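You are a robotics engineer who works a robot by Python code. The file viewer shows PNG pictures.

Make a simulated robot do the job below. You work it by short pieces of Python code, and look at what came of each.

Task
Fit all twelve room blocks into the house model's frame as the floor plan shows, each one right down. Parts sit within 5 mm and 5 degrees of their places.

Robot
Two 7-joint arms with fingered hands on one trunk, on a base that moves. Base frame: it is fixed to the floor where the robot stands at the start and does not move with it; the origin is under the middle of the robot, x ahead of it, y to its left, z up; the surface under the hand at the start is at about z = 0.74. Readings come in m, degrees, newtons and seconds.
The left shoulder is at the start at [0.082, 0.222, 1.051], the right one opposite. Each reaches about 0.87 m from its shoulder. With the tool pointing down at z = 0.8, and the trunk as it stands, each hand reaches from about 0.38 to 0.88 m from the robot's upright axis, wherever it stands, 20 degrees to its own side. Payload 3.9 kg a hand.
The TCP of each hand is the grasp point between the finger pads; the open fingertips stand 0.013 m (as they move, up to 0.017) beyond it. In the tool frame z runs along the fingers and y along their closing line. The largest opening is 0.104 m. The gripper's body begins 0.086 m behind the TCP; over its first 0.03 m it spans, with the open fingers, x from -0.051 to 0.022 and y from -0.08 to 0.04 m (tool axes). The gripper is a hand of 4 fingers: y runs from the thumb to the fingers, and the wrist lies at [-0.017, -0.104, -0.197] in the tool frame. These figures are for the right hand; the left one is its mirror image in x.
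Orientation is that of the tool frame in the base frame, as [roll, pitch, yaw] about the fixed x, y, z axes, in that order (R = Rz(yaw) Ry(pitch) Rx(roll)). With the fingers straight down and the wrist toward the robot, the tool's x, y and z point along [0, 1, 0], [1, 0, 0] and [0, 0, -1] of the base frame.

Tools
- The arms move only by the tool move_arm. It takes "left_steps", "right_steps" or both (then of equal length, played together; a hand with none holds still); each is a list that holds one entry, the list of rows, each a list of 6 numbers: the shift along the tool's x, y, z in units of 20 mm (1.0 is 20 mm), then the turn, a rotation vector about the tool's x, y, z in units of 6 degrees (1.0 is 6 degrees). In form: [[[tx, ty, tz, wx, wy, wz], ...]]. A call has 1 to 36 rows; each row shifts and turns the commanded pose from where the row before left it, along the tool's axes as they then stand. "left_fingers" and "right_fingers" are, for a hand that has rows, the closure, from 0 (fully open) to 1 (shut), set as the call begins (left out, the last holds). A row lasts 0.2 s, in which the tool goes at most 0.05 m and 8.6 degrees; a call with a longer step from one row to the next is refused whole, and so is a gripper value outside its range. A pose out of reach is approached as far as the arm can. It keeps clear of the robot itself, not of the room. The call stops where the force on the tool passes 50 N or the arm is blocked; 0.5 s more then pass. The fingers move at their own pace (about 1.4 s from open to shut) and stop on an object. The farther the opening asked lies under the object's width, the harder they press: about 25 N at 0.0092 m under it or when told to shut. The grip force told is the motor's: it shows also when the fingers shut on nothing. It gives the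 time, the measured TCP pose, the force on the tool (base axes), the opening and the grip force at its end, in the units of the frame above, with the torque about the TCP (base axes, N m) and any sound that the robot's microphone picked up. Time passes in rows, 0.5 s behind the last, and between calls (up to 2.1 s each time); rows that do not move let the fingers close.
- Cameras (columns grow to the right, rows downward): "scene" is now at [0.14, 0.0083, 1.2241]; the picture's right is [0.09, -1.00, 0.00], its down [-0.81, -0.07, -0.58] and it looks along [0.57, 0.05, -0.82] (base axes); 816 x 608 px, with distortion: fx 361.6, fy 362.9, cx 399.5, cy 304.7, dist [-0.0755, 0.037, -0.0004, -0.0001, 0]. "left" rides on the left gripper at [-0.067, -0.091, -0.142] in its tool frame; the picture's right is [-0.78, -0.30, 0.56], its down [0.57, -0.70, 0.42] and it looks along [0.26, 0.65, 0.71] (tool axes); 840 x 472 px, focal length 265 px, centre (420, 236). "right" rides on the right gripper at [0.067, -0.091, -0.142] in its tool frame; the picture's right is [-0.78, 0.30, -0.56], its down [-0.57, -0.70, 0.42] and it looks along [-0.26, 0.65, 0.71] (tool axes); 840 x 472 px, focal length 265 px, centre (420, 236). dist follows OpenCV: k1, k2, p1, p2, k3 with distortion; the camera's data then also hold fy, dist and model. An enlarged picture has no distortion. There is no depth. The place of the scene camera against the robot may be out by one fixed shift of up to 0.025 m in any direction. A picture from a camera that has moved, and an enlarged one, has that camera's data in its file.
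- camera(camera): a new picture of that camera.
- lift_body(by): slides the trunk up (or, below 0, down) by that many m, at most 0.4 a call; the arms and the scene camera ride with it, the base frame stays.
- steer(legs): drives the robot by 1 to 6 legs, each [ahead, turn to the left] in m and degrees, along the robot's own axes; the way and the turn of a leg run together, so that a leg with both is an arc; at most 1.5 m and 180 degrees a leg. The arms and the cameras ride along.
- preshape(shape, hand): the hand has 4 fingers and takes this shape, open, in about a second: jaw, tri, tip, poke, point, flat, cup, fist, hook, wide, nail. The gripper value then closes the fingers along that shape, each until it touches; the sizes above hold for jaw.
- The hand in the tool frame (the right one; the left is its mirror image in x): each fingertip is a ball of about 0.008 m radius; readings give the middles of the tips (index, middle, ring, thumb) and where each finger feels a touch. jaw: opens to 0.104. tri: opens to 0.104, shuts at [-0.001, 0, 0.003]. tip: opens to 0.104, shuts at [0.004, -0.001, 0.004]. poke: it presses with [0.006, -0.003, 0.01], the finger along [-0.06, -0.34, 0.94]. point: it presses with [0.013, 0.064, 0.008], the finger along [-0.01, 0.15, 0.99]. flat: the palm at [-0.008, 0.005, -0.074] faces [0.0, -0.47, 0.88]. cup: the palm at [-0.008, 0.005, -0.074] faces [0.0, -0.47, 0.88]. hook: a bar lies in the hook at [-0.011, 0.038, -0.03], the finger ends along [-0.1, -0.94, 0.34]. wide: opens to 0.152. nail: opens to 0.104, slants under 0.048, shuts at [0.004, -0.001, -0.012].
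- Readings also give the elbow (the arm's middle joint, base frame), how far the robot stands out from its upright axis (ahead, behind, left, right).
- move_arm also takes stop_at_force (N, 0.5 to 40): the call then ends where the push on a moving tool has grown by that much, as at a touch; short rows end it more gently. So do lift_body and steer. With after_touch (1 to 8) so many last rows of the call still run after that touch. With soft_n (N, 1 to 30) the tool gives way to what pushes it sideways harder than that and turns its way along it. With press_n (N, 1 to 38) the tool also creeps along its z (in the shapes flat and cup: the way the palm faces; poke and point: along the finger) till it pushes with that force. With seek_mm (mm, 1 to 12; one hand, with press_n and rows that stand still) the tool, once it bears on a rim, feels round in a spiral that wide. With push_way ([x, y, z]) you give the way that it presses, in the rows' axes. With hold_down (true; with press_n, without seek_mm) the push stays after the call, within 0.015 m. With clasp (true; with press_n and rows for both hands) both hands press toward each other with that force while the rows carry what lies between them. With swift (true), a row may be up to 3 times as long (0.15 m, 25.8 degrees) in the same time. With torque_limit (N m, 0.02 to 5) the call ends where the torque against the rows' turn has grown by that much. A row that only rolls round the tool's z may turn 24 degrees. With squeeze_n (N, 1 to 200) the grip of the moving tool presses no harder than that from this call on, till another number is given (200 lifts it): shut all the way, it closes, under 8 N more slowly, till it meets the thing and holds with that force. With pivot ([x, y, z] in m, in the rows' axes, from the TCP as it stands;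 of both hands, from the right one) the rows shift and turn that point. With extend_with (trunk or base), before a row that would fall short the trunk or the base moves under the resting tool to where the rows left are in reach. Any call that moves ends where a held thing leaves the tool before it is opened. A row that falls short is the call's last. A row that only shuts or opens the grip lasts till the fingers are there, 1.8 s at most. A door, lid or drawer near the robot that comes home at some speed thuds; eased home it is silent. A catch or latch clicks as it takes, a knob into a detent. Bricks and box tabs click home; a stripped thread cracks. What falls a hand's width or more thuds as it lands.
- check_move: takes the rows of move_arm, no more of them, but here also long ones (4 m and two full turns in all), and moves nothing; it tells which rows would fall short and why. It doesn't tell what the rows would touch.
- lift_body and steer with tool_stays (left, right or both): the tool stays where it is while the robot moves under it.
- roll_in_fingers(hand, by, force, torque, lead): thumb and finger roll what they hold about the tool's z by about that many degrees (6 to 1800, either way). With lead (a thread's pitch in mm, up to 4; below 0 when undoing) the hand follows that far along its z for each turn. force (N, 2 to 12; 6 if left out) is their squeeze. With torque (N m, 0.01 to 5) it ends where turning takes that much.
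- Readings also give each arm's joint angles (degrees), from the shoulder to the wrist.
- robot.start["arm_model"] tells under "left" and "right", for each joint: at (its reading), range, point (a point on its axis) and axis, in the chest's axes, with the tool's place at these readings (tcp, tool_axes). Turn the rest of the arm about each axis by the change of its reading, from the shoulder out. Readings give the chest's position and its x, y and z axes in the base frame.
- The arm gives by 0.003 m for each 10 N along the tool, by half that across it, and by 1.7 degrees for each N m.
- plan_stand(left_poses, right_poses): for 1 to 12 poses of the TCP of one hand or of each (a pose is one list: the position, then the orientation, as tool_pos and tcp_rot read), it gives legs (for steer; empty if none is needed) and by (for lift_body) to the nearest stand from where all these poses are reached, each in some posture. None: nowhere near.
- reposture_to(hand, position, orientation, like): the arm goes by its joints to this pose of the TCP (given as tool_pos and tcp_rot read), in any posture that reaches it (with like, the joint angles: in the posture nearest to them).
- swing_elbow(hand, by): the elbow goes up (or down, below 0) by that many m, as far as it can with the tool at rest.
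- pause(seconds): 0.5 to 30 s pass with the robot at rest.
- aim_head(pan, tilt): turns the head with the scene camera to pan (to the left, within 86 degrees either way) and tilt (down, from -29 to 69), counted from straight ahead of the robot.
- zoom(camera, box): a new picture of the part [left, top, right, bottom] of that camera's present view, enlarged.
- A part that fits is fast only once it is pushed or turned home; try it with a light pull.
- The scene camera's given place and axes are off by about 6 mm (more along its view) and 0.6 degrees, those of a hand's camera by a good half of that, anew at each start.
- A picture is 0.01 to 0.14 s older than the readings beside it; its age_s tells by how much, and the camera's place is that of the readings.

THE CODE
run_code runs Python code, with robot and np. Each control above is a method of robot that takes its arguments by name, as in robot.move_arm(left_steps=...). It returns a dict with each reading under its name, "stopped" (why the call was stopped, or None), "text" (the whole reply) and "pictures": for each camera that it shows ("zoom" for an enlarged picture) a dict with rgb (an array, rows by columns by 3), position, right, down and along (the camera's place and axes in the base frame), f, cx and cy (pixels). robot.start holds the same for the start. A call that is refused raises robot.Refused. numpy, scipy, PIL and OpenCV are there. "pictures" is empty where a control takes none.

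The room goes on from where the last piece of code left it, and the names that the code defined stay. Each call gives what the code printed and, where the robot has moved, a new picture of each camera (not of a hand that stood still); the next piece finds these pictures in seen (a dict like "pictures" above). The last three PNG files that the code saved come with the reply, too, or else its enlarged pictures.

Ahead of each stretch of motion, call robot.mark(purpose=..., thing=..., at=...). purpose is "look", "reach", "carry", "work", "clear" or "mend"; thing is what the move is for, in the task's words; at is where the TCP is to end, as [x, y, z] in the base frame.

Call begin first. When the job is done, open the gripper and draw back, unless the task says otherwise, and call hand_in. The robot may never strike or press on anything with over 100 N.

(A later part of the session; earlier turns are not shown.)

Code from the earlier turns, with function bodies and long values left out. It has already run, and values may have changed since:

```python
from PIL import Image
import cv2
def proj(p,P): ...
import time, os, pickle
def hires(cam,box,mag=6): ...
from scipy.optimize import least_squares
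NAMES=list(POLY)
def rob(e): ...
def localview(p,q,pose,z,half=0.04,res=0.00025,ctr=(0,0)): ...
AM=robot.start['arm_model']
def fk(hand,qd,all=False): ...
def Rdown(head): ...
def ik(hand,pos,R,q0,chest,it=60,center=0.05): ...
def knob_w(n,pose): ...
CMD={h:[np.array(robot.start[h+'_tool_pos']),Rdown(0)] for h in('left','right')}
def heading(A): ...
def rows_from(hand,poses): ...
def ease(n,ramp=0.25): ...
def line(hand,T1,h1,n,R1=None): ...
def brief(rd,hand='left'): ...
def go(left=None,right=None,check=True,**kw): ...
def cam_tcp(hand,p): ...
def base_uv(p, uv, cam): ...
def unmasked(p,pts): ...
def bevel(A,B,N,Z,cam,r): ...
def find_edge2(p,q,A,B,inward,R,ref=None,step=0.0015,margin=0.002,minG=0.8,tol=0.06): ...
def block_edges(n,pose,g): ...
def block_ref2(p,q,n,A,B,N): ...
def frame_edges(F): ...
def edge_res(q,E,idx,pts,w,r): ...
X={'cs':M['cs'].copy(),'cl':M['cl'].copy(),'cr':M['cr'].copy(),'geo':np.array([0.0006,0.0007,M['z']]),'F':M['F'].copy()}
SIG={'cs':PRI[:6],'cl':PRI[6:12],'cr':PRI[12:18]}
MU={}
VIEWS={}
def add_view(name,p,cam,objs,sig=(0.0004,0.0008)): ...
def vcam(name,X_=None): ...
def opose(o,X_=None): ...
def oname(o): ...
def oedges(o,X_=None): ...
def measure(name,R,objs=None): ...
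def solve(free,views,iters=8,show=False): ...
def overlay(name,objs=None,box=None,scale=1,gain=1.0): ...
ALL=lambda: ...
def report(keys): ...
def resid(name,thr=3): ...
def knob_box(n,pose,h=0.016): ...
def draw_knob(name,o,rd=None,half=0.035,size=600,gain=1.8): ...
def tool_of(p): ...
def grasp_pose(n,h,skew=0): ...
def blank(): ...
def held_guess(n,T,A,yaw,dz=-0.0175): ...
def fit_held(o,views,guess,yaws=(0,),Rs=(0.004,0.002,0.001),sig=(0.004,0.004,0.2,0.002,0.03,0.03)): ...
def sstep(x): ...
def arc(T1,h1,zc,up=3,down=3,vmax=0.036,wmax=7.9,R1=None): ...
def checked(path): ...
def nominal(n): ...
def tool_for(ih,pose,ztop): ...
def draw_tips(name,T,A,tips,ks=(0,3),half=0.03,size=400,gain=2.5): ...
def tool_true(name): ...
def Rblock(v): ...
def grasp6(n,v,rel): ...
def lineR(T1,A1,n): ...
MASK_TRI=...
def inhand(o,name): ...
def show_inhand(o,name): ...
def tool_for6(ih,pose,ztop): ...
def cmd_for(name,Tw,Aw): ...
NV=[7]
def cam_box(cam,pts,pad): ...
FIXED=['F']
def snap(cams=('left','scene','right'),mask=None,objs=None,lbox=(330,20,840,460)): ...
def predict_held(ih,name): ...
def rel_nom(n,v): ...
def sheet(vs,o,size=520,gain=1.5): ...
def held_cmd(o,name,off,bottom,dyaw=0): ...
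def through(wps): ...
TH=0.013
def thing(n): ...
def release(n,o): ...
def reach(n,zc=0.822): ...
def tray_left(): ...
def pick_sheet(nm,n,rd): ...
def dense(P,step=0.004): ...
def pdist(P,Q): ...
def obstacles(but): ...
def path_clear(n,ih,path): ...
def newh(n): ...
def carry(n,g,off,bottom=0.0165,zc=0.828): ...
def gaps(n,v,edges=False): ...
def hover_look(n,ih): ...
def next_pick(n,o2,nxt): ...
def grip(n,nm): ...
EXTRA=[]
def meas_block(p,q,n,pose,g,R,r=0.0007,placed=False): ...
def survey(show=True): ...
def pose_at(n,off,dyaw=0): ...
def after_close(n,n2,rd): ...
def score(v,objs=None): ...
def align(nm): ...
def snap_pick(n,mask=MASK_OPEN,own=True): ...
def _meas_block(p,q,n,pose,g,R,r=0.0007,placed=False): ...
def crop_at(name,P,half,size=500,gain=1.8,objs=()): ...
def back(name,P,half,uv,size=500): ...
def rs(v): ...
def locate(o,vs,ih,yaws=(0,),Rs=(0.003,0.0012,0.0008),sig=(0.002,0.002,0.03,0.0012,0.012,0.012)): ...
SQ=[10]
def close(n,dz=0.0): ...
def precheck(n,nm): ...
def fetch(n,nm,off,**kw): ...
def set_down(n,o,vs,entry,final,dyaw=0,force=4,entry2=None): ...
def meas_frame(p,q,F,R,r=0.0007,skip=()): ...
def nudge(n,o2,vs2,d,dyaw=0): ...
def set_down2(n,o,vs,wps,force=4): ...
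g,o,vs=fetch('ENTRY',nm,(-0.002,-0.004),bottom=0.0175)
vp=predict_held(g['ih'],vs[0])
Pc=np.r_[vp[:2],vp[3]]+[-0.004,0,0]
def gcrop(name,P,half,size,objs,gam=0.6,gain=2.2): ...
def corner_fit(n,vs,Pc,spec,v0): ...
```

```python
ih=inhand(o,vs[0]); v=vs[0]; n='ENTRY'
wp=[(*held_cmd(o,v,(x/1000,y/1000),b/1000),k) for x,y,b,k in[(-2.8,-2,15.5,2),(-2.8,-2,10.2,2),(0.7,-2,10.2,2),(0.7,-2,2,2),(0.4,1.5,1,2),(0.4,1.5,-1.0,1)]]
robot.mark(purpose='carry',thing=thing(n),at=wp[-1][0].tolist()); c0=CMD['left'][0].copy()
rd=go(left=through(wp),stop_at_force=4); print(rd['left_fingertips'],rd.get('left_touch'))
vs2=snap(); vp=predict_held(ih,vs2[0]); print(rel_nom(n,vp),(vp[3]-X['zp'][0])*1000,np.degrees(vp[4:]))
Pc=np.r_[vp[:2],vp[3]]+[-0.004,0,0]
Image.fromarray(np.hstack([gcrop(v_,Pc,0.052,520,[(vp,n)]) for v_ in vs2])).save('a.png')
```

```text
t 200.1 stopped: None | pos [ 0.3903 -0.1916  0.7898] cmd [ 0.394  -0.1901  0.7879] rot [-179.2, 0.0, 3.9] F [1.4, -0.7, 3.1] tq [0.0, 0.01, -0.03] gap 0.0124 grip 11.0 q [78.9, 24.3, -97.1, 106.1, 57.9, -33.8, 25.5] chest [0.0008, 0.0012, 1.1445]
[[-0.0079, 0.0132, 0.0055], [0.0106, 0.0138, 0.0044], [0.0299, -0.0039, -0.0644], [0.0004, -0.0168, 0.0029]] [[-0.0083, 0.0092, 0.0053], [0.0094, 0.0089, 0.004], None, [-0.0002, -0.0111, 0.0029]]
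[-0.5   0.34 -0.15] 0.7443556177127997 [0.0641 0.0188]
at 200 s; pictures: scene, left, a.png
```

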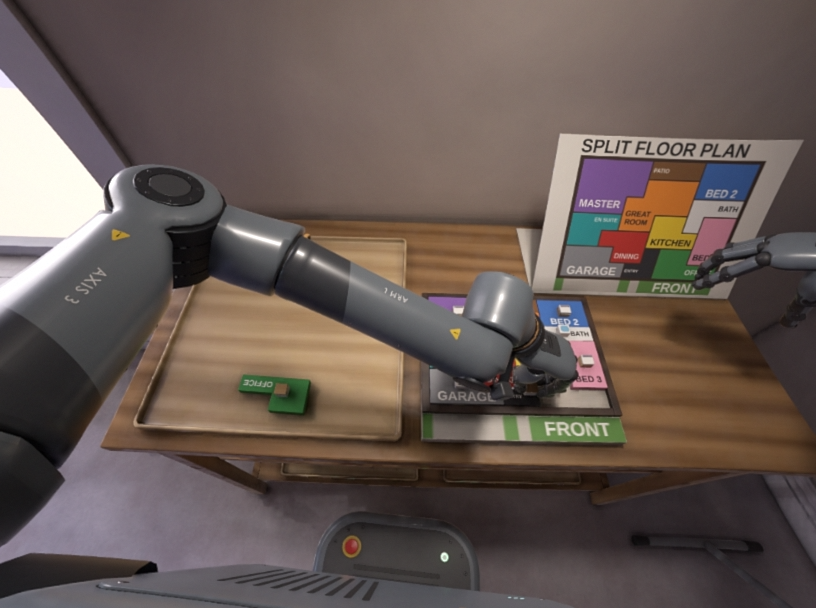

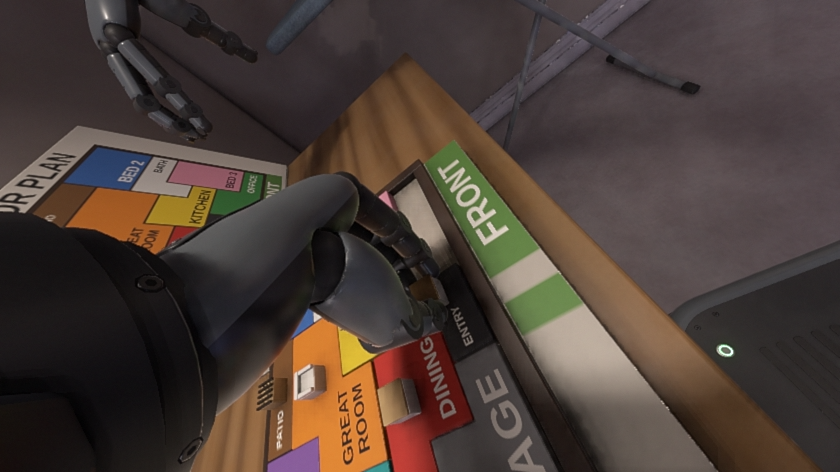

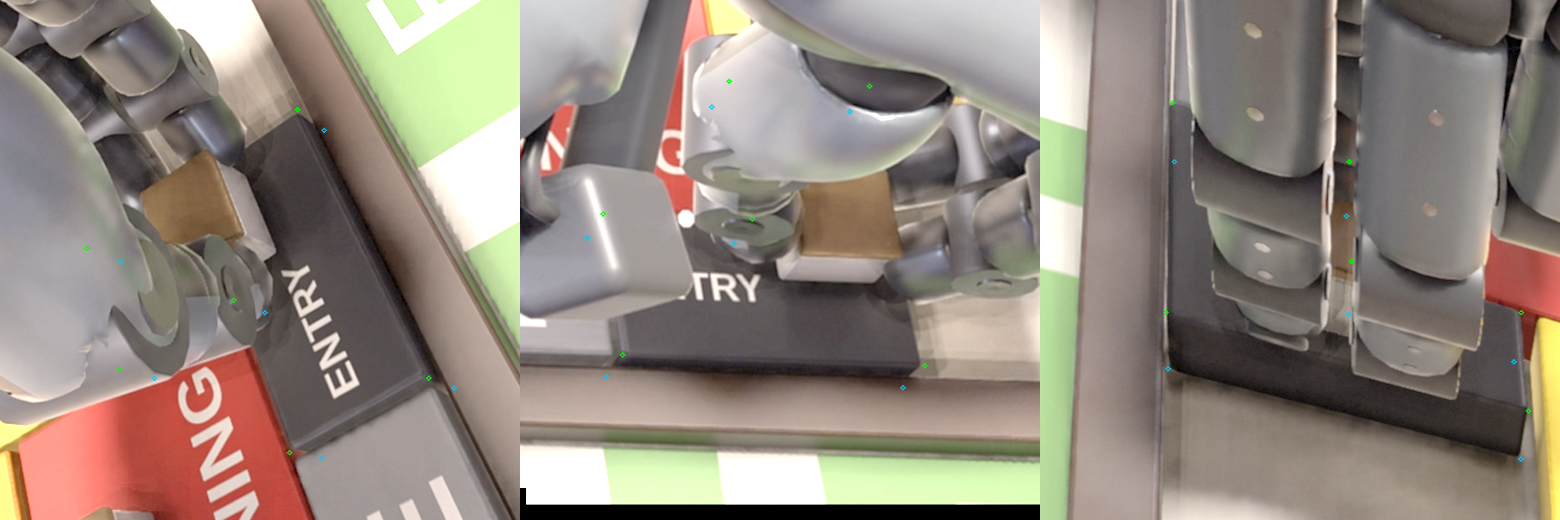

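```python
o2=newh('ENTRY'); X[o2]=vp.copy(); X[o2][1]+=0.0008
EXTRA[:]=[]; OFF=np.array([-0.0005,0.001,0.001])
nm=next_pick('ENTRY',o2,'OFFICE'); os.remove('b.png'); sv=survey()
for off in((0.0,0.0),(0.0007,0.0007)): print(off,gaps('OFFICE',pose_at('OFFICE',off)))
blank()
```

```text
t 202.5 stopped: None | pos [ 0.3905 -0.1914  0.8132] cmd [ 0.394  -0.1901  0.8119] rot [-179.2, 0.0, 4.0] F [-0.6, 0.2, 0.7] tq [0.03, 0.01, 0.0] gap 0.0349 grip 0.0 q [81.0, 25.8, -95.4, 108.6, 60.3, -35.4, 25.6] chest [0.0006, 0.0013, 1.1444]
30 rows: left hand would fall short: row 24, 25, 26 (row 24: the arm would meet the robot's body; short by 0.009 m and 4.0 degrees; another posture of the arm reaches the last pose; with extend_with the robot looks for a place from which the rows are in reach)
left fingertips at the last pose, as now bent (base frame): [[0.362, 0.243, 0.787], [0.342, 0.243, 0.787], [0.324, 0.209, 0.845], [0.354, 0.19, 0.788]]
{'MASTER': [0.52, 1.09, -0.0], 'ENSUITE': [1.08, 0.83, 0.01], 'GARAGE': [-0.23, 0.91, -0.08], 'DINING': [-0.84, 1.82, 0.15], 'PATIO': [0.68, 0.66, 0.26], 'GREAT': [1.36, 1.63, -0.01], 'BED2': [0.82, 1.0, 0.02], 'BATH': [1.63, 0.66, -0.05], 'KITCHEN': [1.48, 1.48, -0.48], 'BED3': [2.25, 0.17, 0.03], 'ENTRY': [-0.79, 1.63, 0.01]}
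S61: p_ENTRY/2 [0.67, -0.14]; 
R61: p_GARAGE/4 [-0.64, 0.39]; 
(0.0, 0.0) {'BED3': 0.82, 'KITCHEN': 2.03, 'ENTRY': 2.6, 'wall1': 1.07, 'wall2': 1.06}
(0.0007, 0.0007) {'BED3': 1.52, 'KITCHEN': 1.33, 'ENTRY': 1.9, 'wall1': 1.77, 'wall2': 1.76}
at 202 s; pictures: scene, left, n.png
```

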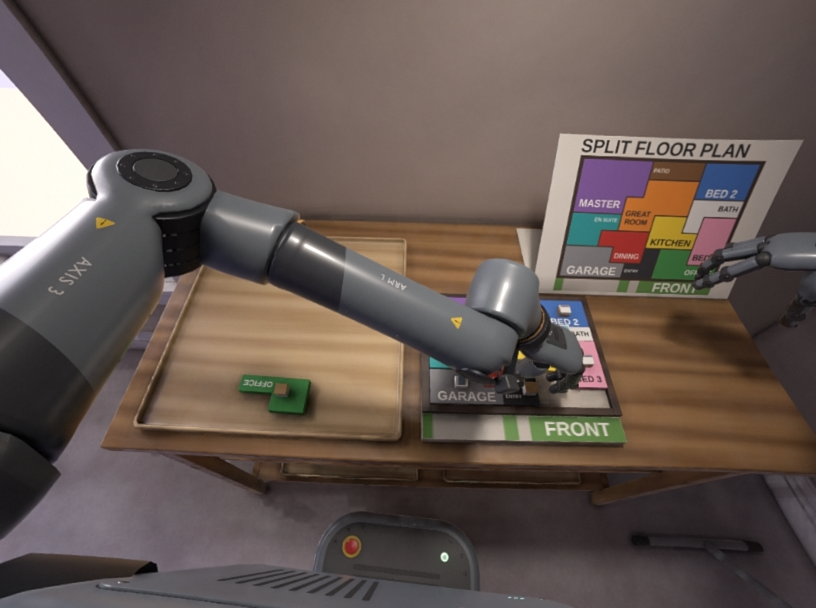

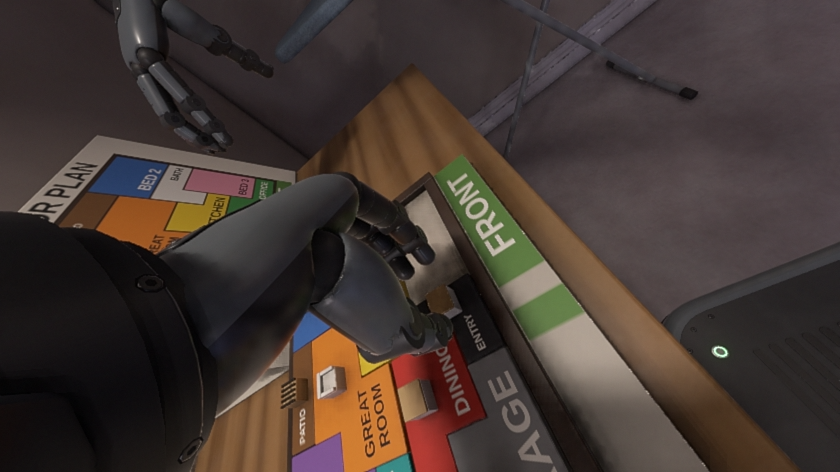

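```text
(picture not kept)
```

```python
def bowed(T0,h0,T1,h1,zf,bow,up=0,down=3,wmax=7.9,lead=1.0):
    T0=np.array(T0); T1=np.array(T1)
    for m in range(4,40):
        s=ease(m,0.22)
        if np.diff(np.r_[0,s]).max()*abs(h1-h0)<=wmax: break
    s=np.r_[np.zeros(up),s,np.ones(max(0,down-1))]; out=[]
    for k,a in enumerate(s):
        p=T0+(T1-T0)*a; p[0]+=bow(a); p[2]=zf(k+1,len(s),a); out.append((p,Rdown(h0+(h1-h0)*a)))
    return out
G,AG=grasp6('OFFICE',opose('t_OFFICE'),-90); hO=heading(AG); Tp=G+[0,0,0.017]-OFF; T0,A0=CMD['left']; print(G,hO)
cands={}
for bw in(0.0,0.04,0.07):
    for zl in(0.80,):
        zf=lambda k,n,a:(T0[2]+(0.822-T0[2])*sstep(k/2))+(zl-0.822)*sstep((a-0.55)/0.3)+(Tp[2]-zl)*sstep((k-(n-4))/4)
        p=bowed(T0,heading(A0),Tp,hO,zf,lambda a:bw*np.sin(np.pi*a**1.6),down=2); cands[bw,zl]=p
        print(bw,zl,end=' '); checked(p+[(G-OFF,AG)])
```

```text
[0.3537 0.2187 0.7732] 91.8404581995628
0.0 0.8 29 rows: left hand would fall short: row 25, 26 (row 25: the arm would meet the robot's body; short by 0.01 m and 5.0 degrees; another posture of the arm reaches the last pose; with extend_with the robot looks for a place from which the rows are in reach)
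left fingertips at the last pose, as now bent (base frame): [[0.362, 0.243, 0.77], [0.342, 0.242, 0.77], [0.324, 0.209, 0.828], [0.354, 0.19, 0.771]]
0.04 0.8 29 rows: left hand would fall short: row 24, 25, 26 (row 24: joint 6, 7 at its end (1 is at the shoulder); short by 0.011 m and 5.0 degrees; another posture of the arm reaches the last pose; with extend_with the robot looks for a place from which the rows are in reach)
left fingertips at the last pose, as now bent (base frame): [[0.362, 0.243, 0.77], [0.342, 0.243, 0.77], [0.324, 0.209, 0.828], [0.354, 0.19, 0.771]]
0.07 0.8 29 rows: left hand would fall short: row 24, 25, 26 (row 24: joint 6, 7 at its end (1 is at the shoulder); short by 0.009 m and 3.0 degrees; another posture of the arm reaches the last pose; with extend_with the robot looks for a place from which the rows are in reach)
left fingertips at the last pose, as now bent (base frame): [[0.362, 0.243, 0.77], [0.342, 0.243, 0.77], [0.324, 0.209, 0.828], [0.354, 0.19, 0.771]]
at 202 s; pictures: scene
```

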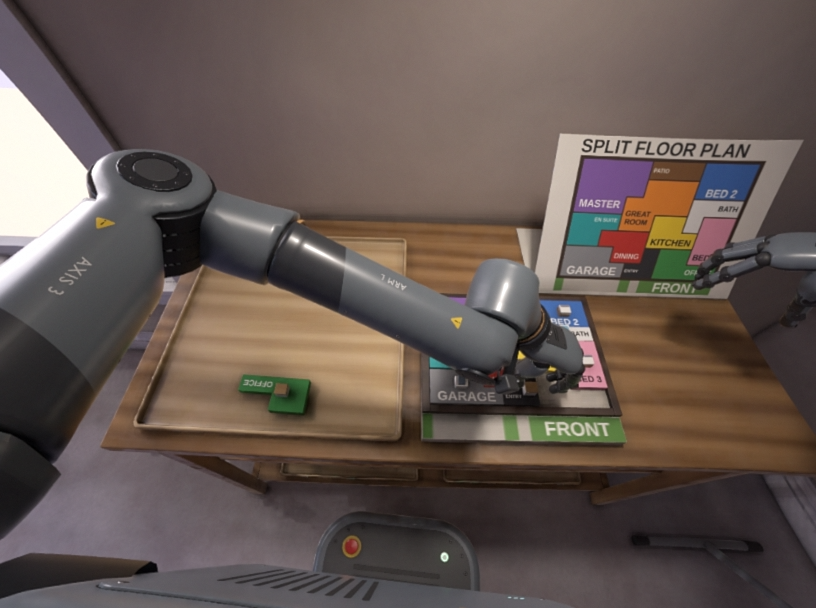

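```python
rg=np.array(AM['left']['range'])
for dz in(0.098,0.14,0.18):
    ch=np.array([0,0,1.0468+dz])
    for z in(0.773,0.80):
        q=np.array([53.4,63.8,-79.9,125.4,57.6,-109.9,169.1]); q,e,mg=ik('left',np.r_[G[:2],z],AG,q,ch,it=80,center=0.15); print(dz,z,q.round(0),round(e,4),round(mg,1),'elbow',(fk('left',q,True)[2][3]+ch).round(3))
def path_h(T0,h0,T1,h1,hs,zf,bow):
    out=[]
    for k,h in enumerate(hs):
        a=(h-h0)/(h1-h0); p=np.array(T0)+(np.array(T1)-T0)*a; p[0]+=bow(a); p[2]=zf(k+1,len(hs),a); out.append((p,Rdown(h)))
    return out
h0=heading(A0)
for tail in(10,14):
    w=np.r_[3,6,np.full(36-2-tail-3,8.0),np.linspace(6.5,1,tail)]; w*= (hO-h0)/w.sum(); hs=h0+np.cumsum(w)
    for bw in(0.0,0.04):
        zf=lambda k,n,a:(T0[2]+(0.822-T0[2])*sstep(k/2))+(0.797-0.822)*sstep((a-0.55)/0.25)+(Tp[2]-0.797)*sstep((k-(n-4))/4)
        p=path_h(T0,h0,Tp,hO,hs,zf,lambda a:bw*np.sin(np.pi*a**1.3)); cands[tail,bw]=p
        print(tail,bw,w.max().round(1),end=' '); t=robot.check_move(left_steps=[rows_from('left',p+[(G-OFF,AG)])])['text']; print(t.split('\n')[0][:200])
```

```text
0.098 0.773 [  40.   61.  -78.  137.   48. -115.  172.] 0.0405 0.0 elbow [0.235 0.442 1.037]
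0.098 0.8 [  49.   65.  -82.  141.   57. -115.  172.] 0.0451 0.0 elbow [0.253 0.446 1.076]
0.14 0.773 [ -20.  -12.  -25.  112.  -55. -105.   97.] 0.0 10.2 elbow [0.003 0.147 0.914]
0.14 0.8 [ -20.  -14.  -25.  115.  -58. -107.   93.] 0.0 7.9 elbow [0.008 0.137 0.916]
0.18 0.773 [ -20.  -10.  -25.  106.  -52. -101.  102.] 0.0 13.4 elbow [0.001 0.16  0.951]
0.18 0.8 [ -20.  -11.  -25.  110.  -54. -104.   98.] 0.0 11.3 elbow [0.002 0.151 0.953]
10 0.0 6.6 left hand would fall short: row 30, 31, 32 (row 30: the arm would meet the robot's body; short by 0.005 m and 2.0 degrees; another posture of the arm reaches the last pose; with extend_with the robot 
10 0.04 6.6 left hand would fall short: row 28, 29, 31 (row 28: joint 6, 7 at its end (1 is at the shoulder); short by 0.008 m and 4.0 degrees; another posture of the arm reaches the last pose; with extend_with t
14 0.0 7.2 left hand would fall short: row 29, 30, 31, 32 (row 29: the arm would meet the robot's body; short by 0.004 m and 2.0 degrees; another posture of the arm reaches the last pose; with extend_with the ro
14 0.04 7.2 left hand would fall short: row 29, 30, 31, 32 (row 29: the arm would meet the robot's body; short by 0.006 m and 2.0 degrees; another posture of the arm reaches the last pose; with extend_with the ro
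at 202 s; pictures: scene
```

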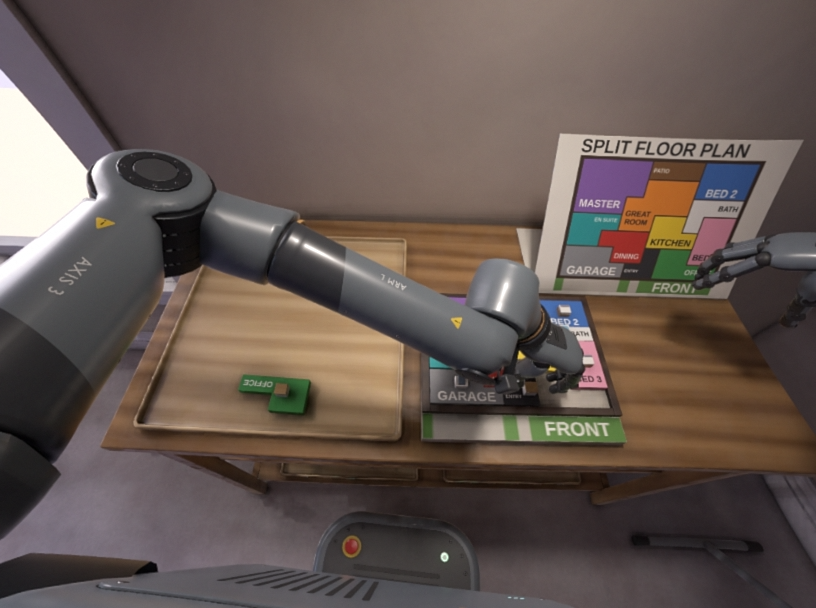

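```python
def manifold(hand,pos,R,dz):
    ch=np.array([0,0,1.0468+dz]); m=AM[hand]; keep=m['range']; m['range']=[[-400,400]]*7
    q,e,_=ik(hand,pos,R,[53.4,63.8,-79.9,125.4,57.6,-109.9,169.1],ch,it=40,center=0); out=[]
    for sg in(1,-1):
        qq=q.copy(); prev=None
        for k in range(70):
            T,A,P,Xa=fk(hand,qq,True); J=np.r_[np.cross(Xa,T-P).T,0.3*Xa.T]; nv=np.linalg.svd(J)[2][-1]
            nv*=(sg*np.sign(nv[0]) if prev is None else np.sign(nv@prev)); prev=nv
            qq,e,_=ik(hand,pos,R,qq+nv*4,ch,it=3,center=0)
            out.append((np.minimum(qq-rg[:,0],rg[:,1]-qq).min(),qq.copy(),fk(hand,qq,True)[2][3]+ch))
    m['range']=keep; return out
for dz in(0.098,0.15,0.20,0.25):
    for z in(0.773,0.80):
        o_=manifold('left',np.r_[G[:2],z],AG,dz); 
        hi=max([t for t in o_ if t[2][1]>0.33],key=lambda t:t[0]); mid=max([t for t in o_ if 0.22<t[2][1]<=0.33 and t[2][2]<1.0468+dz],key=lambda t:t[0])
        print(dz,z,'out',round(hi[0],1),hi[1].round(0),hi[2].round(2),'| mid',round(mid[0],1),mid[1].round(0),mid[2].round(2))
    o_=manifold('left',np.r_[knob_w('OFFICE',nominal('OFFICE')),0.787],Rdown(-86),dz); b_=max(o_,key=lambda t:t[0]); print('   place',round(b_[0],1),b_[1].round(0))
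```

```text
0.098 0.773 out -5.2 [  38.   60.  -76.  137.   47. -119.  177.] [0.23 0.44 1.03] | mid -7.1 [ -12.    3.  -32.  119.  -41. -122.  103.] [0.03 0.22 0.86]
0.098 0.8 out -7.0 [  40.   62.  -73.  141.   52. -122.  178.] [0.23 0.45 1.04] | mid -11.9 [  -9.    4.  -33.  122.  -41. -127.  101.] [0.05 0.23 0.86]
   place 37.2 [ 79.  14. -94.  95.  61. -35.  23.]
0.15 0.773 out -1.4 [  31.   55.  -77.  129.   37. -116.  173.] [0.21 0.43 1.05] | mid 1.0 [ -15.    3.  -32.  113.  -40. -114.  108.] [0.02 0.22 0.91]
0.15 0.8 out -3.3 [  35.   58.  -77.  133.   42. -118.  175.] [0.22 0.44 1.07] | mid -3.2 [ -13.    3.  -32.  116.  -41. -118.  105.] [0.03 0.22 0.91]
   place 33.7 [ 70.  11. -95.  89.  57. -34.  18.]
0.2 0.773 out 2.3 [  25.   50.  -76.  120.   29. -113.  169.] [0.19 0.42 1.07] | mid 7.9 [ -16.    3.  -31.  105.  -38. -107.  113.] [0.01 0.22 0.96]
0.2 0.8 out 0.1 [  28.   53.  -76.  125.   33. -115.  171.] [0.2  0.43 1.08] | mid 4.1 [ -15.    3.  -32.  110.  -39. -111.  110.] [0.02 0.22 0.96]
   place 29.8 [ 65.   7. -97.  81.  55. -31.  14.]
0.25 0.773 out 6.8 [  19.   44.  -74.  110.   21. -108.  165.] [0.17 0.4  1.09] | mid 14.4 [ -15.    3.  -31.   97.  -37. -101.  118.] [0.02 0.22 1.01]
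0.25 0.8 out 4.2 [  22.   47.  -75.  115.   25. -111.  167.] [0.18 0.41 1.1 ] | mid 10.8 [ -16.    3.  -31.  102.  -37. -104.  115.] [0.01 0.22 1.01]
   place 25.0 [ 58.   2. -96.  71.  56. -29.   6.]
at 202 s; pictures: none, as the robot has not moved
```

```python
robot.mark(purpose='reach',thing=thing('OFFICE'),at=G.tolist())
rd=robot.lift_body(by=0.16,tool_stays='both'); brief(rd); print(rd['right_tool_pos'])
T0,A0=CMD['left']; h0=heading(A0); chosen=None
for bw in(0.0,0.03):
    zf=lambda k,n,a:(T0[2]+(0.822-T0[2])*sstep(k/2))+(Tp[2]-0.822)*sstep((k-(n-8))/8)
    p=bowed(T0,h0,Tp,hO,zf,lambda a:bw*np.sin(np.pi*a),down=3)
    if checked(p+[(G-OFF,AG)]): chosen=p; break
if chosen:
    rd=go(left=chosen)
    if not rd['stopped']:
        nm=snap_pick('OFFICE'); pick_sheet(nm,'OFFICE',rd)
```

```text
t 205.5 stopped: None | pos [ 0.39   -0.1911  0.8112] cmd [ 0.394  -0.1901  0.8119] rot [-179.2, -0.1, 4.0] F [0.3, -0.2, -0.2] tq [-0.02, 0.02, 0.03] gap 0.0349 grip 0.0 q [65.5, 13.7, -105.1, 85.8, 48.6, -23.8, 22.4] chest [0.0005, -0.0016, 1.3046]
[0.5112, -0.4906, 0.908]
30 rows: every row is in reach
t 211.5 stopped: None | pos [0.3526 0.2167 0.7921] cmd [0.3542 0.2177 0.7892] rot [179.9, -0.2, -178.6] F [-0.5, -0.3, 0.0] tq [0.0, 0.02, -0.02] gap 0.0349 grip 0.1 q [-4.4, 24.0, -47.6, 104.1, -12.0, -111.2, 136.1] chest [0.0004, -0.0015, 1.3047]
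L62 edges {'t_OFFICE': 5} dv [ 0.1 -0.  -1.9  0.3 -0.2 -0.1] tool-cmd [-1.17 -0.34  3.04] [ 0.19  0.12 -0.64]
L62:
at 212 s; pictures: scene, left, a.png
```

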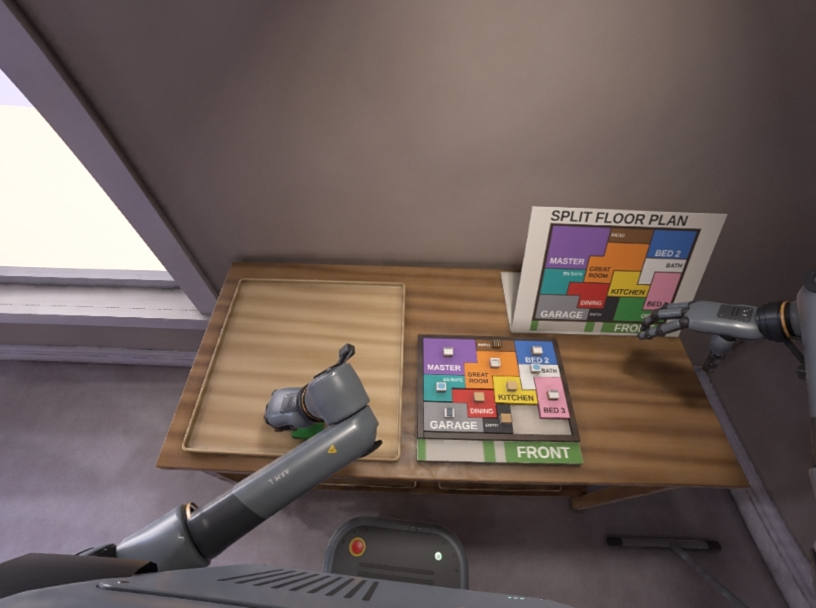

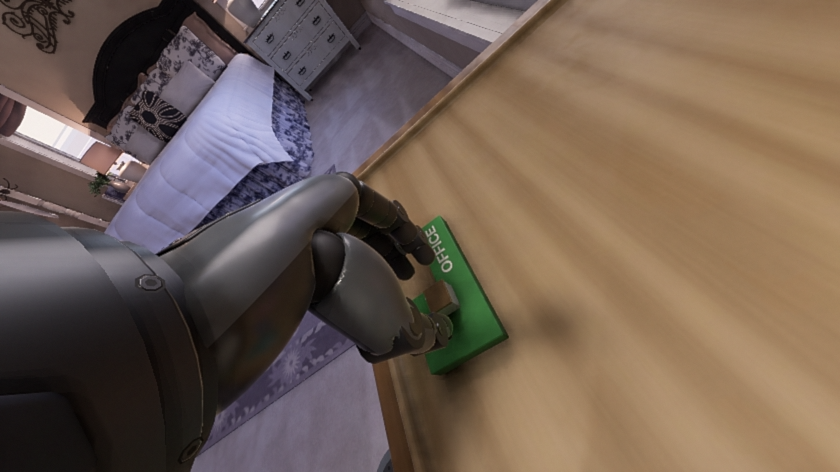

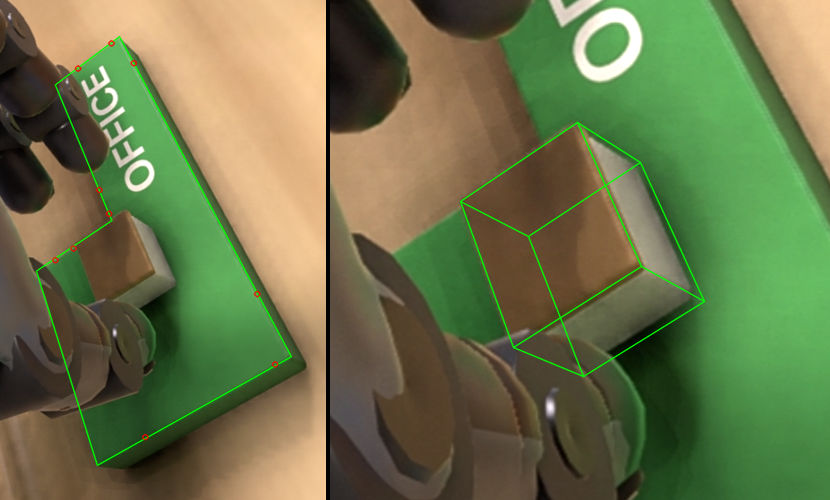

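```python
def snap(cams=('left','scene','right'),mask=None,objs=None,lbox=(330,20,840,460)):
    k=NV[0]; NV[0]+=1; names=[]
    for cam in cams:
        if cam=='left': p=hires('left',list(lbox),3); p['mask']=MASK_TRI if mask is None else mask
        elif cam=='scene': p=hires('scene',[408,325,592,450],6)
        else: p=hires('right',[185,0,400,215],6)
        nm=cam[0].upper()+str(k); add_view(nm,p,cam,FIXED if objs is None else objs,sig=(0.001,0.0015)); names.append(nm)
        for R in(0.003,0.0015,0.0008):
            measure(nm,R); solve(['v_'+nm],[nm],iters=5)
    return names
sv=survey(); print([(X['v_'+v]*1000).round(1) for v in sv])
for off in((0.0004,0.001),): print(off,gaps('OFFICE',pose_at('OFFICE',off)))
os.remove('a.png'); EXTRA[:]=['OFFICE']; OFF=np.array([-0.0035,-0.001,0.001]); PINCH=np.array([0.0012,-0.0012,0]); SQ[0]=11
g,o,vs=fetch('OFFICE',nm,(0.0,0.0005),bottom=0.018)
```

```text
{'MASTER': [0.64, 0.96, -0.1], 'ENSUITE': [1.05, 0.86, -0.07], 'GARAGE': [-0.24, 1.01, 0.0], 'DINING': [-0.86, 1.75, 0.3], 'PATIO': [0.68, 0.79, 0.19], 'GREAT': [1.33, 1.66, -0.03], 'BED2': [0.81, 1.1, 0.02], 'BATH': [1.6, 0.8, -0.03], 'KITCHEN': [1.42, 1.49, -0.43], 'BED3': [2.34, 0.26, 0.06], 'ENTRY': [-1.09, 1.4, 0.08]}
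S63: p_BED3/0 [-0.81, -0.85]; p_ENTRY/2 [0.79, 0.6]; 
R63: 
[array([ 0.1, -0.2,  0.1, -0. , -0. , -0.1]), array([-1.9, -0.4, -0.2, -0.7, -0.4, -0.9])]
(0.0004, 0.001) {'BED3': 1.74, 'KITCHEN': 1.61, 'ENTRY': 1.34, 'wall1': 2.07, 'wall2': 1.46}
34 rows: every row is in reach
t 212.8 stopped: None | pos [0.3536 0.2197 0.7723] cmd [0.3549 0.2191 0.7702] rot [179.8, 0.2, -177.8] F [0.4, -0.3, 1.8] tq [-0.05, -0.02, 0.02] gap 0.0352 grip 0.1 q [-4.3, 23.1, -47.6, 100.1, -12.2, -108.3, 137.6] chest [0.0003, -0.0019, 1.3047]
t 214.5 stopped: None | pos [0.3532 0.2196 0.7725] cmd [0.3549 0.2191 0.7702] rot [-179.9, 0.1, -177.7] F [-0.6, -1.3, 3.2] tq [-0.1, 0.02, -0.04] gap 0.0128 grip 10.8 q [-4.4, 23.2, -47.6, 100.4, -12.0, -108.3, 137.5] chest [0.0003, -0.0019, 1.3047]
[[-0.0081, 0.0141, 0.0038], [0.0107, 0.0145, 0.0048], [0.0303, -0.0069, -0.0577], [-0.0001, -0.0182, 0.0034]] [[-0.0079, 0.0092, 0.0042], [0.0091, 0.0095, 0.0036], None, [-0.0009, -0.0135, 0.0055]] [0.19, -0.88, 3.09]
L64 edges {} dv [0. 0. 0. 0. 0. 0.] tool-cmd [-2.38 -0.67  2.46] [ 0.3   0.07 -0.47]
L64: 
h_OFFICE_44 knob base in tool [ 1.24 -1.46 14.09] rel yaw 89.88 tilt in tool [-0.22  0.48] world tilt [-0.36  0.14]
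grip ok
clear (np.float64(0.004358370965465763), 'BED3', 32)
33 rows: every row is in reach
t 221.6 stopped: None | pos [ 0.3934 -0.2484  0.8036] cmd [ 0.3985 -0.2459  0.8047] rot [-179.8, 0.1, 3.8] F [-0.2, -0.2, -0.9] tq [0.0, 0.01, -0.01] gap 0.0138 grip 11.2 q [62.8, 2.3, -100.5, 72.3, 57.2, -26.1, 11.7] chest [0.0007, -0.0016, 1.3046]
[[-0.008, 0.014, 0.0031], [0.011, 0.0126, 0.0033], [0.0306, -0.0041, -0.0651], [0.0008, -0.0184, 0.0038]] [[-0.0078, 0.0081, 0.0018], [0.0091, 0.0075, 0.0037], None, [0.0001, -0.0116, 0.0028]]
h_OFFICE_45 off nominal (mm,mm,deg) [-3.09  1.45 -0.72] bottom over floor 17.18 sd [0.11 0.12 1.57 0.25 4.17 7.34] edges [3, 3, 4]
h_OFFICE_45 knob base in tool [ 1.32 -2.39 13.83] rel yaw 89.46 tilt in tool [ 0.37 -0.9 ] world tilt [-0.7   0.46]
tool-cmd [-6.51 -1.26 -0.32] [ 0.23  0.15 -0.3 ]
L65: p_ENTRY/2 [0.6, 0.48]; 
S65: p_GARAGE/0 [0.89, 0.44]; 
R65: 
{'MASTER': [0.62, 0.92, -0.1], 'ENSUITE': [1.01, 0.86, -0.06], 'GARAGE': [-0.25, 1.04, -0.02], 'DINING': [-0.86, 1.71, 0.32], 'PATIO': [0.66, 0.78, 0.17], 'GREAT': [1.3, 1.66, -0.03], 'BED2': [0.8, 1.12, 0.02], 'BATH': [1.58, 0.81, -0.03], 'KITCHEN': [1.41, 1.52, -0.44], 'BED3': [2.27, 0.26, 0.1], 'ENTRY': [-1.0, 1.37, 0.1]}
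now [-3.15  1.45 -0.67] gaps {'BED3': 1.81, 'KITCHEN': 5.03, 'ENTRY': 0.59, 'wall1': 2.48, 'wall2': -2.9}
at 222 s; pictures: scene, left, a.png
```

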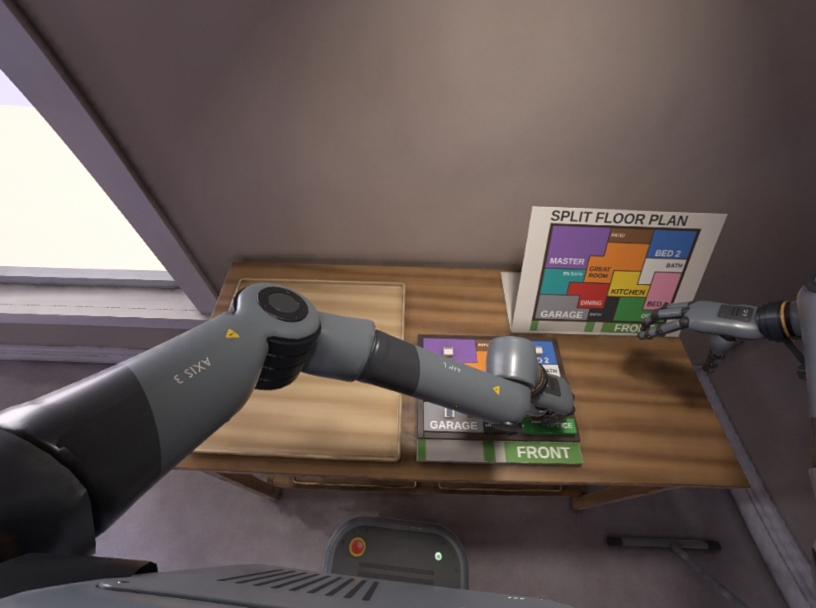

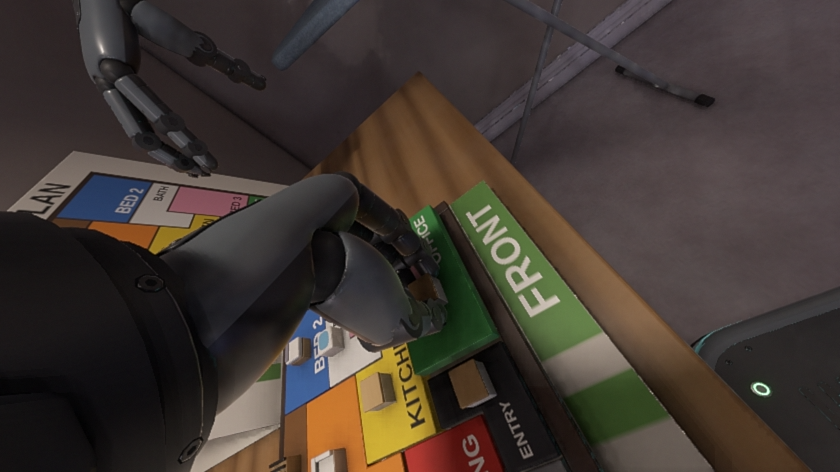

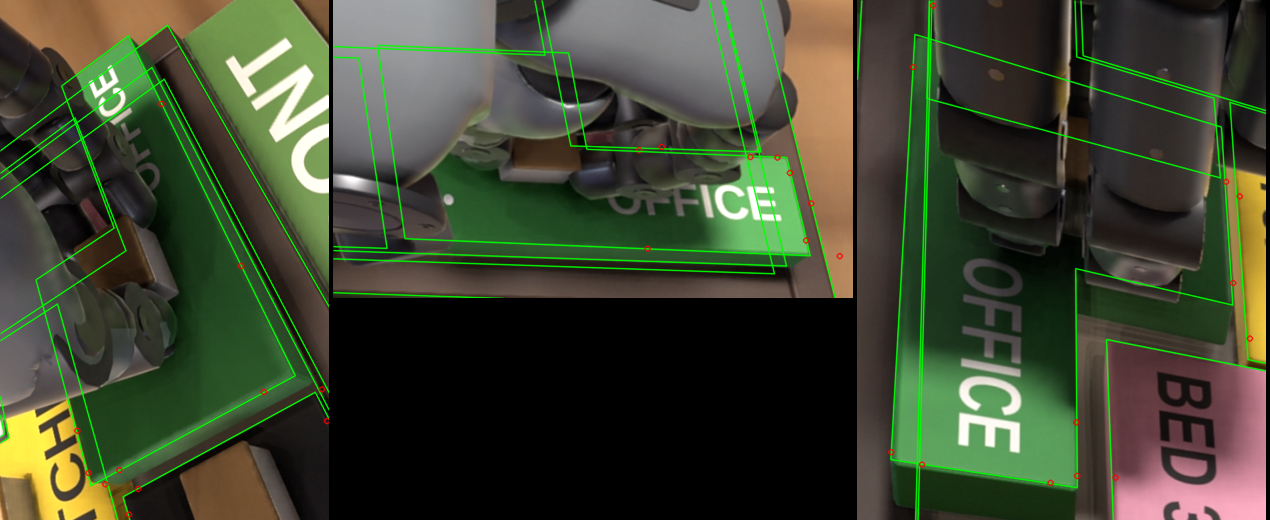

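```python
ok,o2,vs2,rd=set_down2('OFFICE',o,vs,[(-0.8,0.5,15.8,2),(-0.6,0.5,10.4,2),(0.9,0.6,10.2,1),(0.9,0.6,2,2),(0.7,0.6,-1.0,2)])
```

```text
t 223.9 stopped: None | pos [ 0.3973 -0.2485  0.7864] cmd [ 0.4022 -0.2467  0.7866] rot [-179.2, -0.4, 4.2] F [0.5, 0.7, 1.2] tq [0.06, -0.03, 0.01] gap 0.0138 grip 10.8 q [61.4, 0.1, -101.5, 68.0, 57.7, -25.1, 10.3] chest [0.0003, -0.0014, 1.3047]
[[-0.008, 0.014, 0.0031], [0.011, 0.0126, 0.0033], [0.0306, -0.0041, -0.0651], [0.0008, -0.0184, 0.0038]] [[-0.0081, 0.0081, 0.0025], [0.0089, 0.0075, 0.003], None, [0.0001, -0.0123, 0.0051]]
h_OFFICE_46 off nominal (mm,mm,deg) [ 0.11  2.09 -0.37] bottom over floor 0.05 sd [0.12 0.15 1.85 0.28 4.57 7.92] edges [3, 3, 3]
h_OFFICE_46 knob base in tool [ 0.85 -2.46 13.8 ] rel yaw 89.37 tilt in tool [-0.17 -1.29] world tilt [-0.53 -0.59]
tool-cmd [-6.8   0.2   0.64] [ 0.02 -0.11 -0.52]
L66: p_ENTRY/1 [-0.01, -0.57]; p_ENTRY/2 [0.66, 0.47]; 
S66: 
R66: 
{'MASTER': [0.61, 0.93, -0.11], 'ENSUITE': [1.01, 0.86, -0.04], 'GARAGE': [-0.26, 1.04, -0.03], 'DINING': [-0.84, 1.72, 0.34], 'PATIO': [0.65, 0.76, 0.17], 'GREAT': [1.29, 1.66, -0.03], 'BED2': [0.79, 1.12, 0.0], 'BATH': [1.58, 0.8, -0.04], 'KITCHEN': [1.43, 1.54, -0.45], 'BED3': [2.23, 0.2, 0.16], 'ENTRY': [-0.96, 1.25, 0.18]}
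now [ 0.13  2.08 -0.39] gaps {'BED3': 2.68, 'KITCHEN': 1.95, 'ENTRY': -0.09, 'wall1': 3.12, 'wall2': 0.72}
SEATED 0.03
at 224 s; pictures: scene, left, a.png
```

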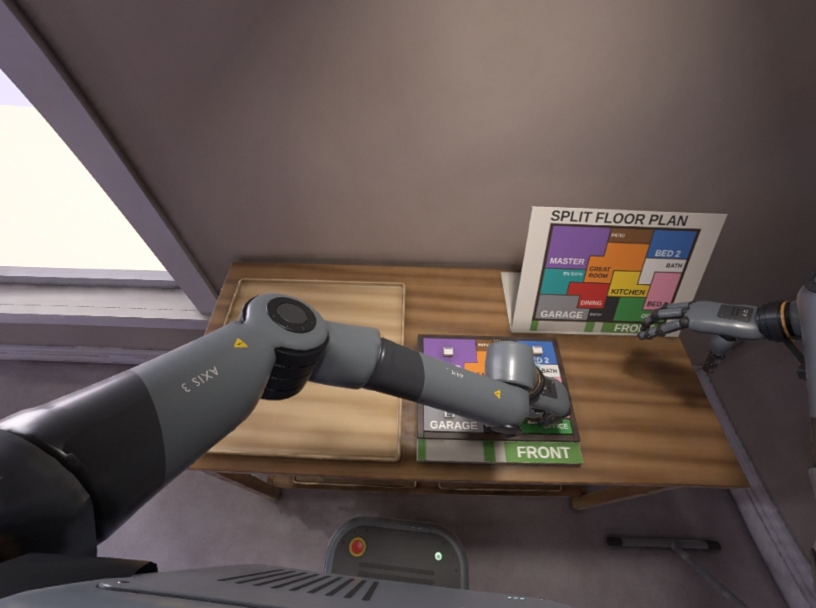

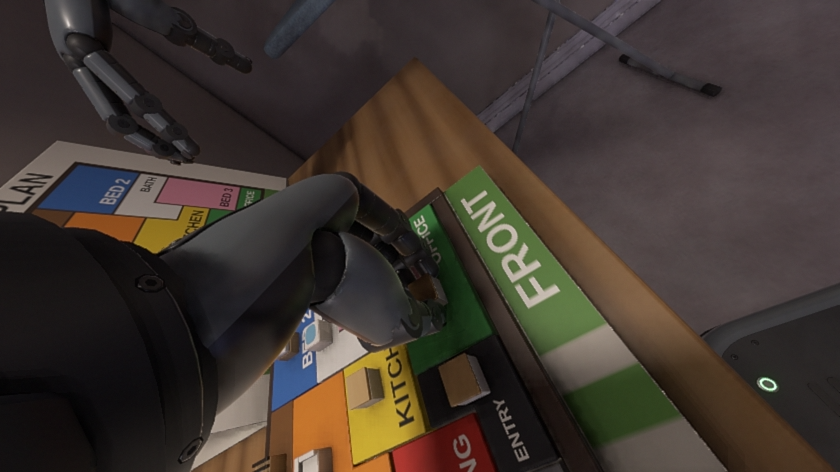

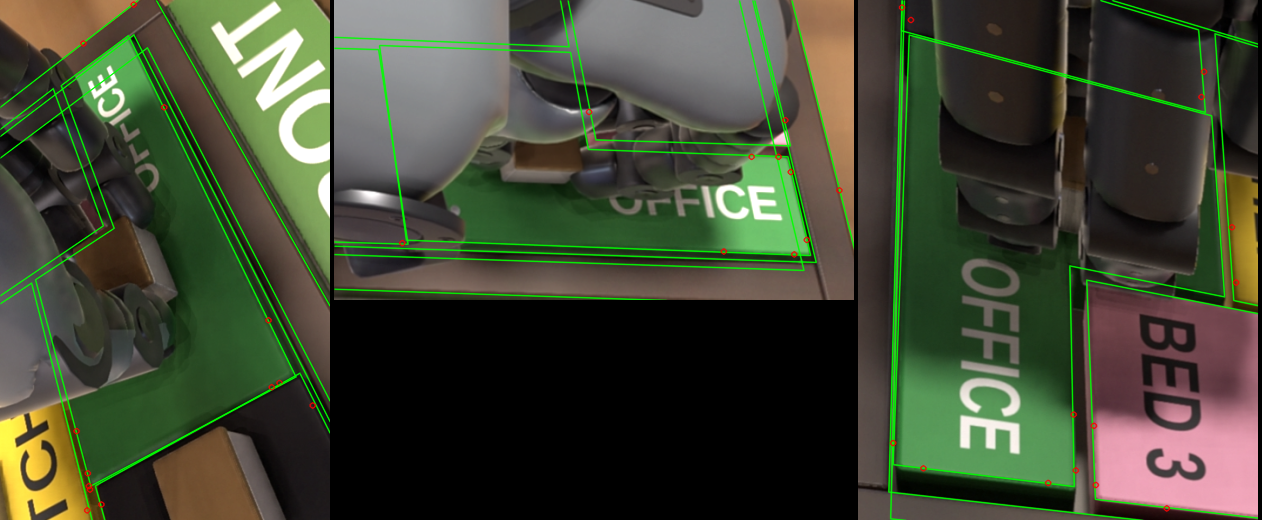

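```python
EXTRA[:]=[]; release('OFFICE',o2)
T0,A0=CMD['left']; T1=np.array([0.47,0.14,0.94]); s=ease(16)
path=[(np.r_[T0[:2]+(T1-T0)[:2]*sstep((k+0.0)/15),T0[2]+(T1[2]-T0[2])*sstep((k+2)/11)],Rdown(heading(A0)+(-60-heading(A0))*sstep(k/15))) for k in range(16)]
if checked(path):
    robot.mark(purpose='clear',thing=thing('OFFICE'),at=T1.tolist())
    rd=go(left=path,left_fingers=0.3)
sv=survey()
# free fit of each block: place, height and tilt
for n in NAMES:
    k='h_%s_99'%n; X[k]=opose('p_'+n).copy(); MU[k]=X[k].copy(); SIG[k]=np.array([0.003,0.003,0.05,0.003,0.05,0.05])
    for v in sv:
        if 'p_'+n in VIEWS[v]['obs']: VIEWS[v]['obs'][k]=VIEWS[v]['obs'].pop('p_'+n)
sd=solve(['h_%s_99'%n for n in NAMES],sv)
for n in NAMES:
    k='h_%s_99'%n; print('%-8s'%n,rel_nom(n,X[k]),'top over seated level %.2f +- %.2f mm'%((X[k][3]-X['zp'][0])*1000,sd[k][3]*1000),'tilt',np.degrees(X[k][4:]).round(2))
F=X['F']; Image.fromarray(localview(VIEWS[sv[0]]['p'],vcam(sv[0]),F[:3],X['zp'][0],half=0.17,res=0.00035)[130:-60]).save('a.png')
Image.fromarray(VIEWS[sv[1]]['p']['rgb']).resize((900,int(900*VIEWS[sv[1]]['p']['rgb'].shape[0]/VIEWS[sv[1]]['p']['rgb'].shape[1]))).save('b.png')
```

```text
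t 226.3 stopped: None | pos [ 0.3983 -0.2478  0.8116] cmd [ 0.4022 -0.2467  0.8106] rot [-179.2, -0.4, 4.2] F [0.4, 0.6, 0.0] tq [-0.02, -0.03, -0.02] gap 0.0374 grip 0.0 q [63.1, 2.9, -99.5, 73.6, 55.9, -27.9, 12.8] chest [0.0006, -0.0016, 1.3046]
16 rows: every row is in reach
t 229.8 stopped: None | pos [0.4669 0.1379 0.9396] cmd [0.47 0.14 0.94] rot [180.0, 0.0, 29.5] F [0.6, -0.4, 0.1] tq [-0.01, -0.01, 0.01] gap 0.071 grip 0.1 q [62.9, 78.3, -95.2, 126.2, 58.9, -22.7, 14.0] chest [-0.0001, 0.0004, 1.3036]
{'MASTER': [0.69, 1.01, -0.09], 'ENSUITE': [1.04, 0.91, -0.07], 'GARAGE': [-0.26, 1.08, -0.01], 'DINING': [-0.87, 1.79, 0.31], 'PATIO': [0.66, 0.84, 0.14], 'GREAT': [1.33, 1.71, -0.04], 'BED2': [0.82, 1.12, 0.01], 'BATH': [1.58, 0.84, -0.03], 'KITCHEN': [1.38, 1.54, -0.42], 'BED3': [2.01, 0.11, 0.18], 'ENTRY': [-1.12, 0.8, 0.27], 'OFFICE': [0.28, 1.92, -0.17]}
S67: p_ENTRY/2 [0.79, 0.74]; 
R67: p_OFFICE/3 [0.51, 0.33]; p_OFFICE/4 [0.5, 0.66]; 
MASTER   [ 0.76  1.02 -0.08] top over seated level -0.12 +- 0.19 mm tilt [ 0.03 -0.02]
PATIO    [0.73 0.73 0.34] top over seated level -0.21 +- 0.21 mm tilt [ 0.41 -0.5 ]
BED2     [0.76 1.07 0.11] top over seated level -0.00 +- 0.16 mm tilt [ 0.33 -0.18]
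BATH     [1.59 0.82 0.09] top over seated level -0.03 +- 0.14 mm tilt [ 0.35 -0.04]
BED3     [2.05 0.05 0.29] top over seated level -0.03 +- 0.16 mm tilt [0.49 0.18]
GREAT    [ 1.33  1.71 -0.03] top over seated level 0.02 +- 0.15 mm tilt [-0.02  0.05]
ENSUITE  [ 1.05  0.92 -0.07] top over seated level 0.02 +- 0.21 mm tilt [-0.02  0.09]
KITCHEN  [ 1.4   1.46 -0.35] top over seated level -0.06 +- 0.16 mm tilt [0.24 0.07]
GARAGE   [-0.26  1.1  -0.02] top over seated level 0.00 +- 0.18 mm tilt [-0.05  0.12]
ENTRY    [-1.15  0.68  0.21] top over seated level 0.49 +- 0.24 mm tilt [0.01 0.52]
OFFICE   [ 0.26  2.01 -0.21] top over seated level 0.09 +- 0.13 mm tilt [-0.34 -0.05]
DINING   [-0.89  1.88  0.26] top over seated level -0.04 +- 0.19 mm tilt [-0.12 -0.18]
at 230 s; pictures: scene, left, a.png, b.png
```

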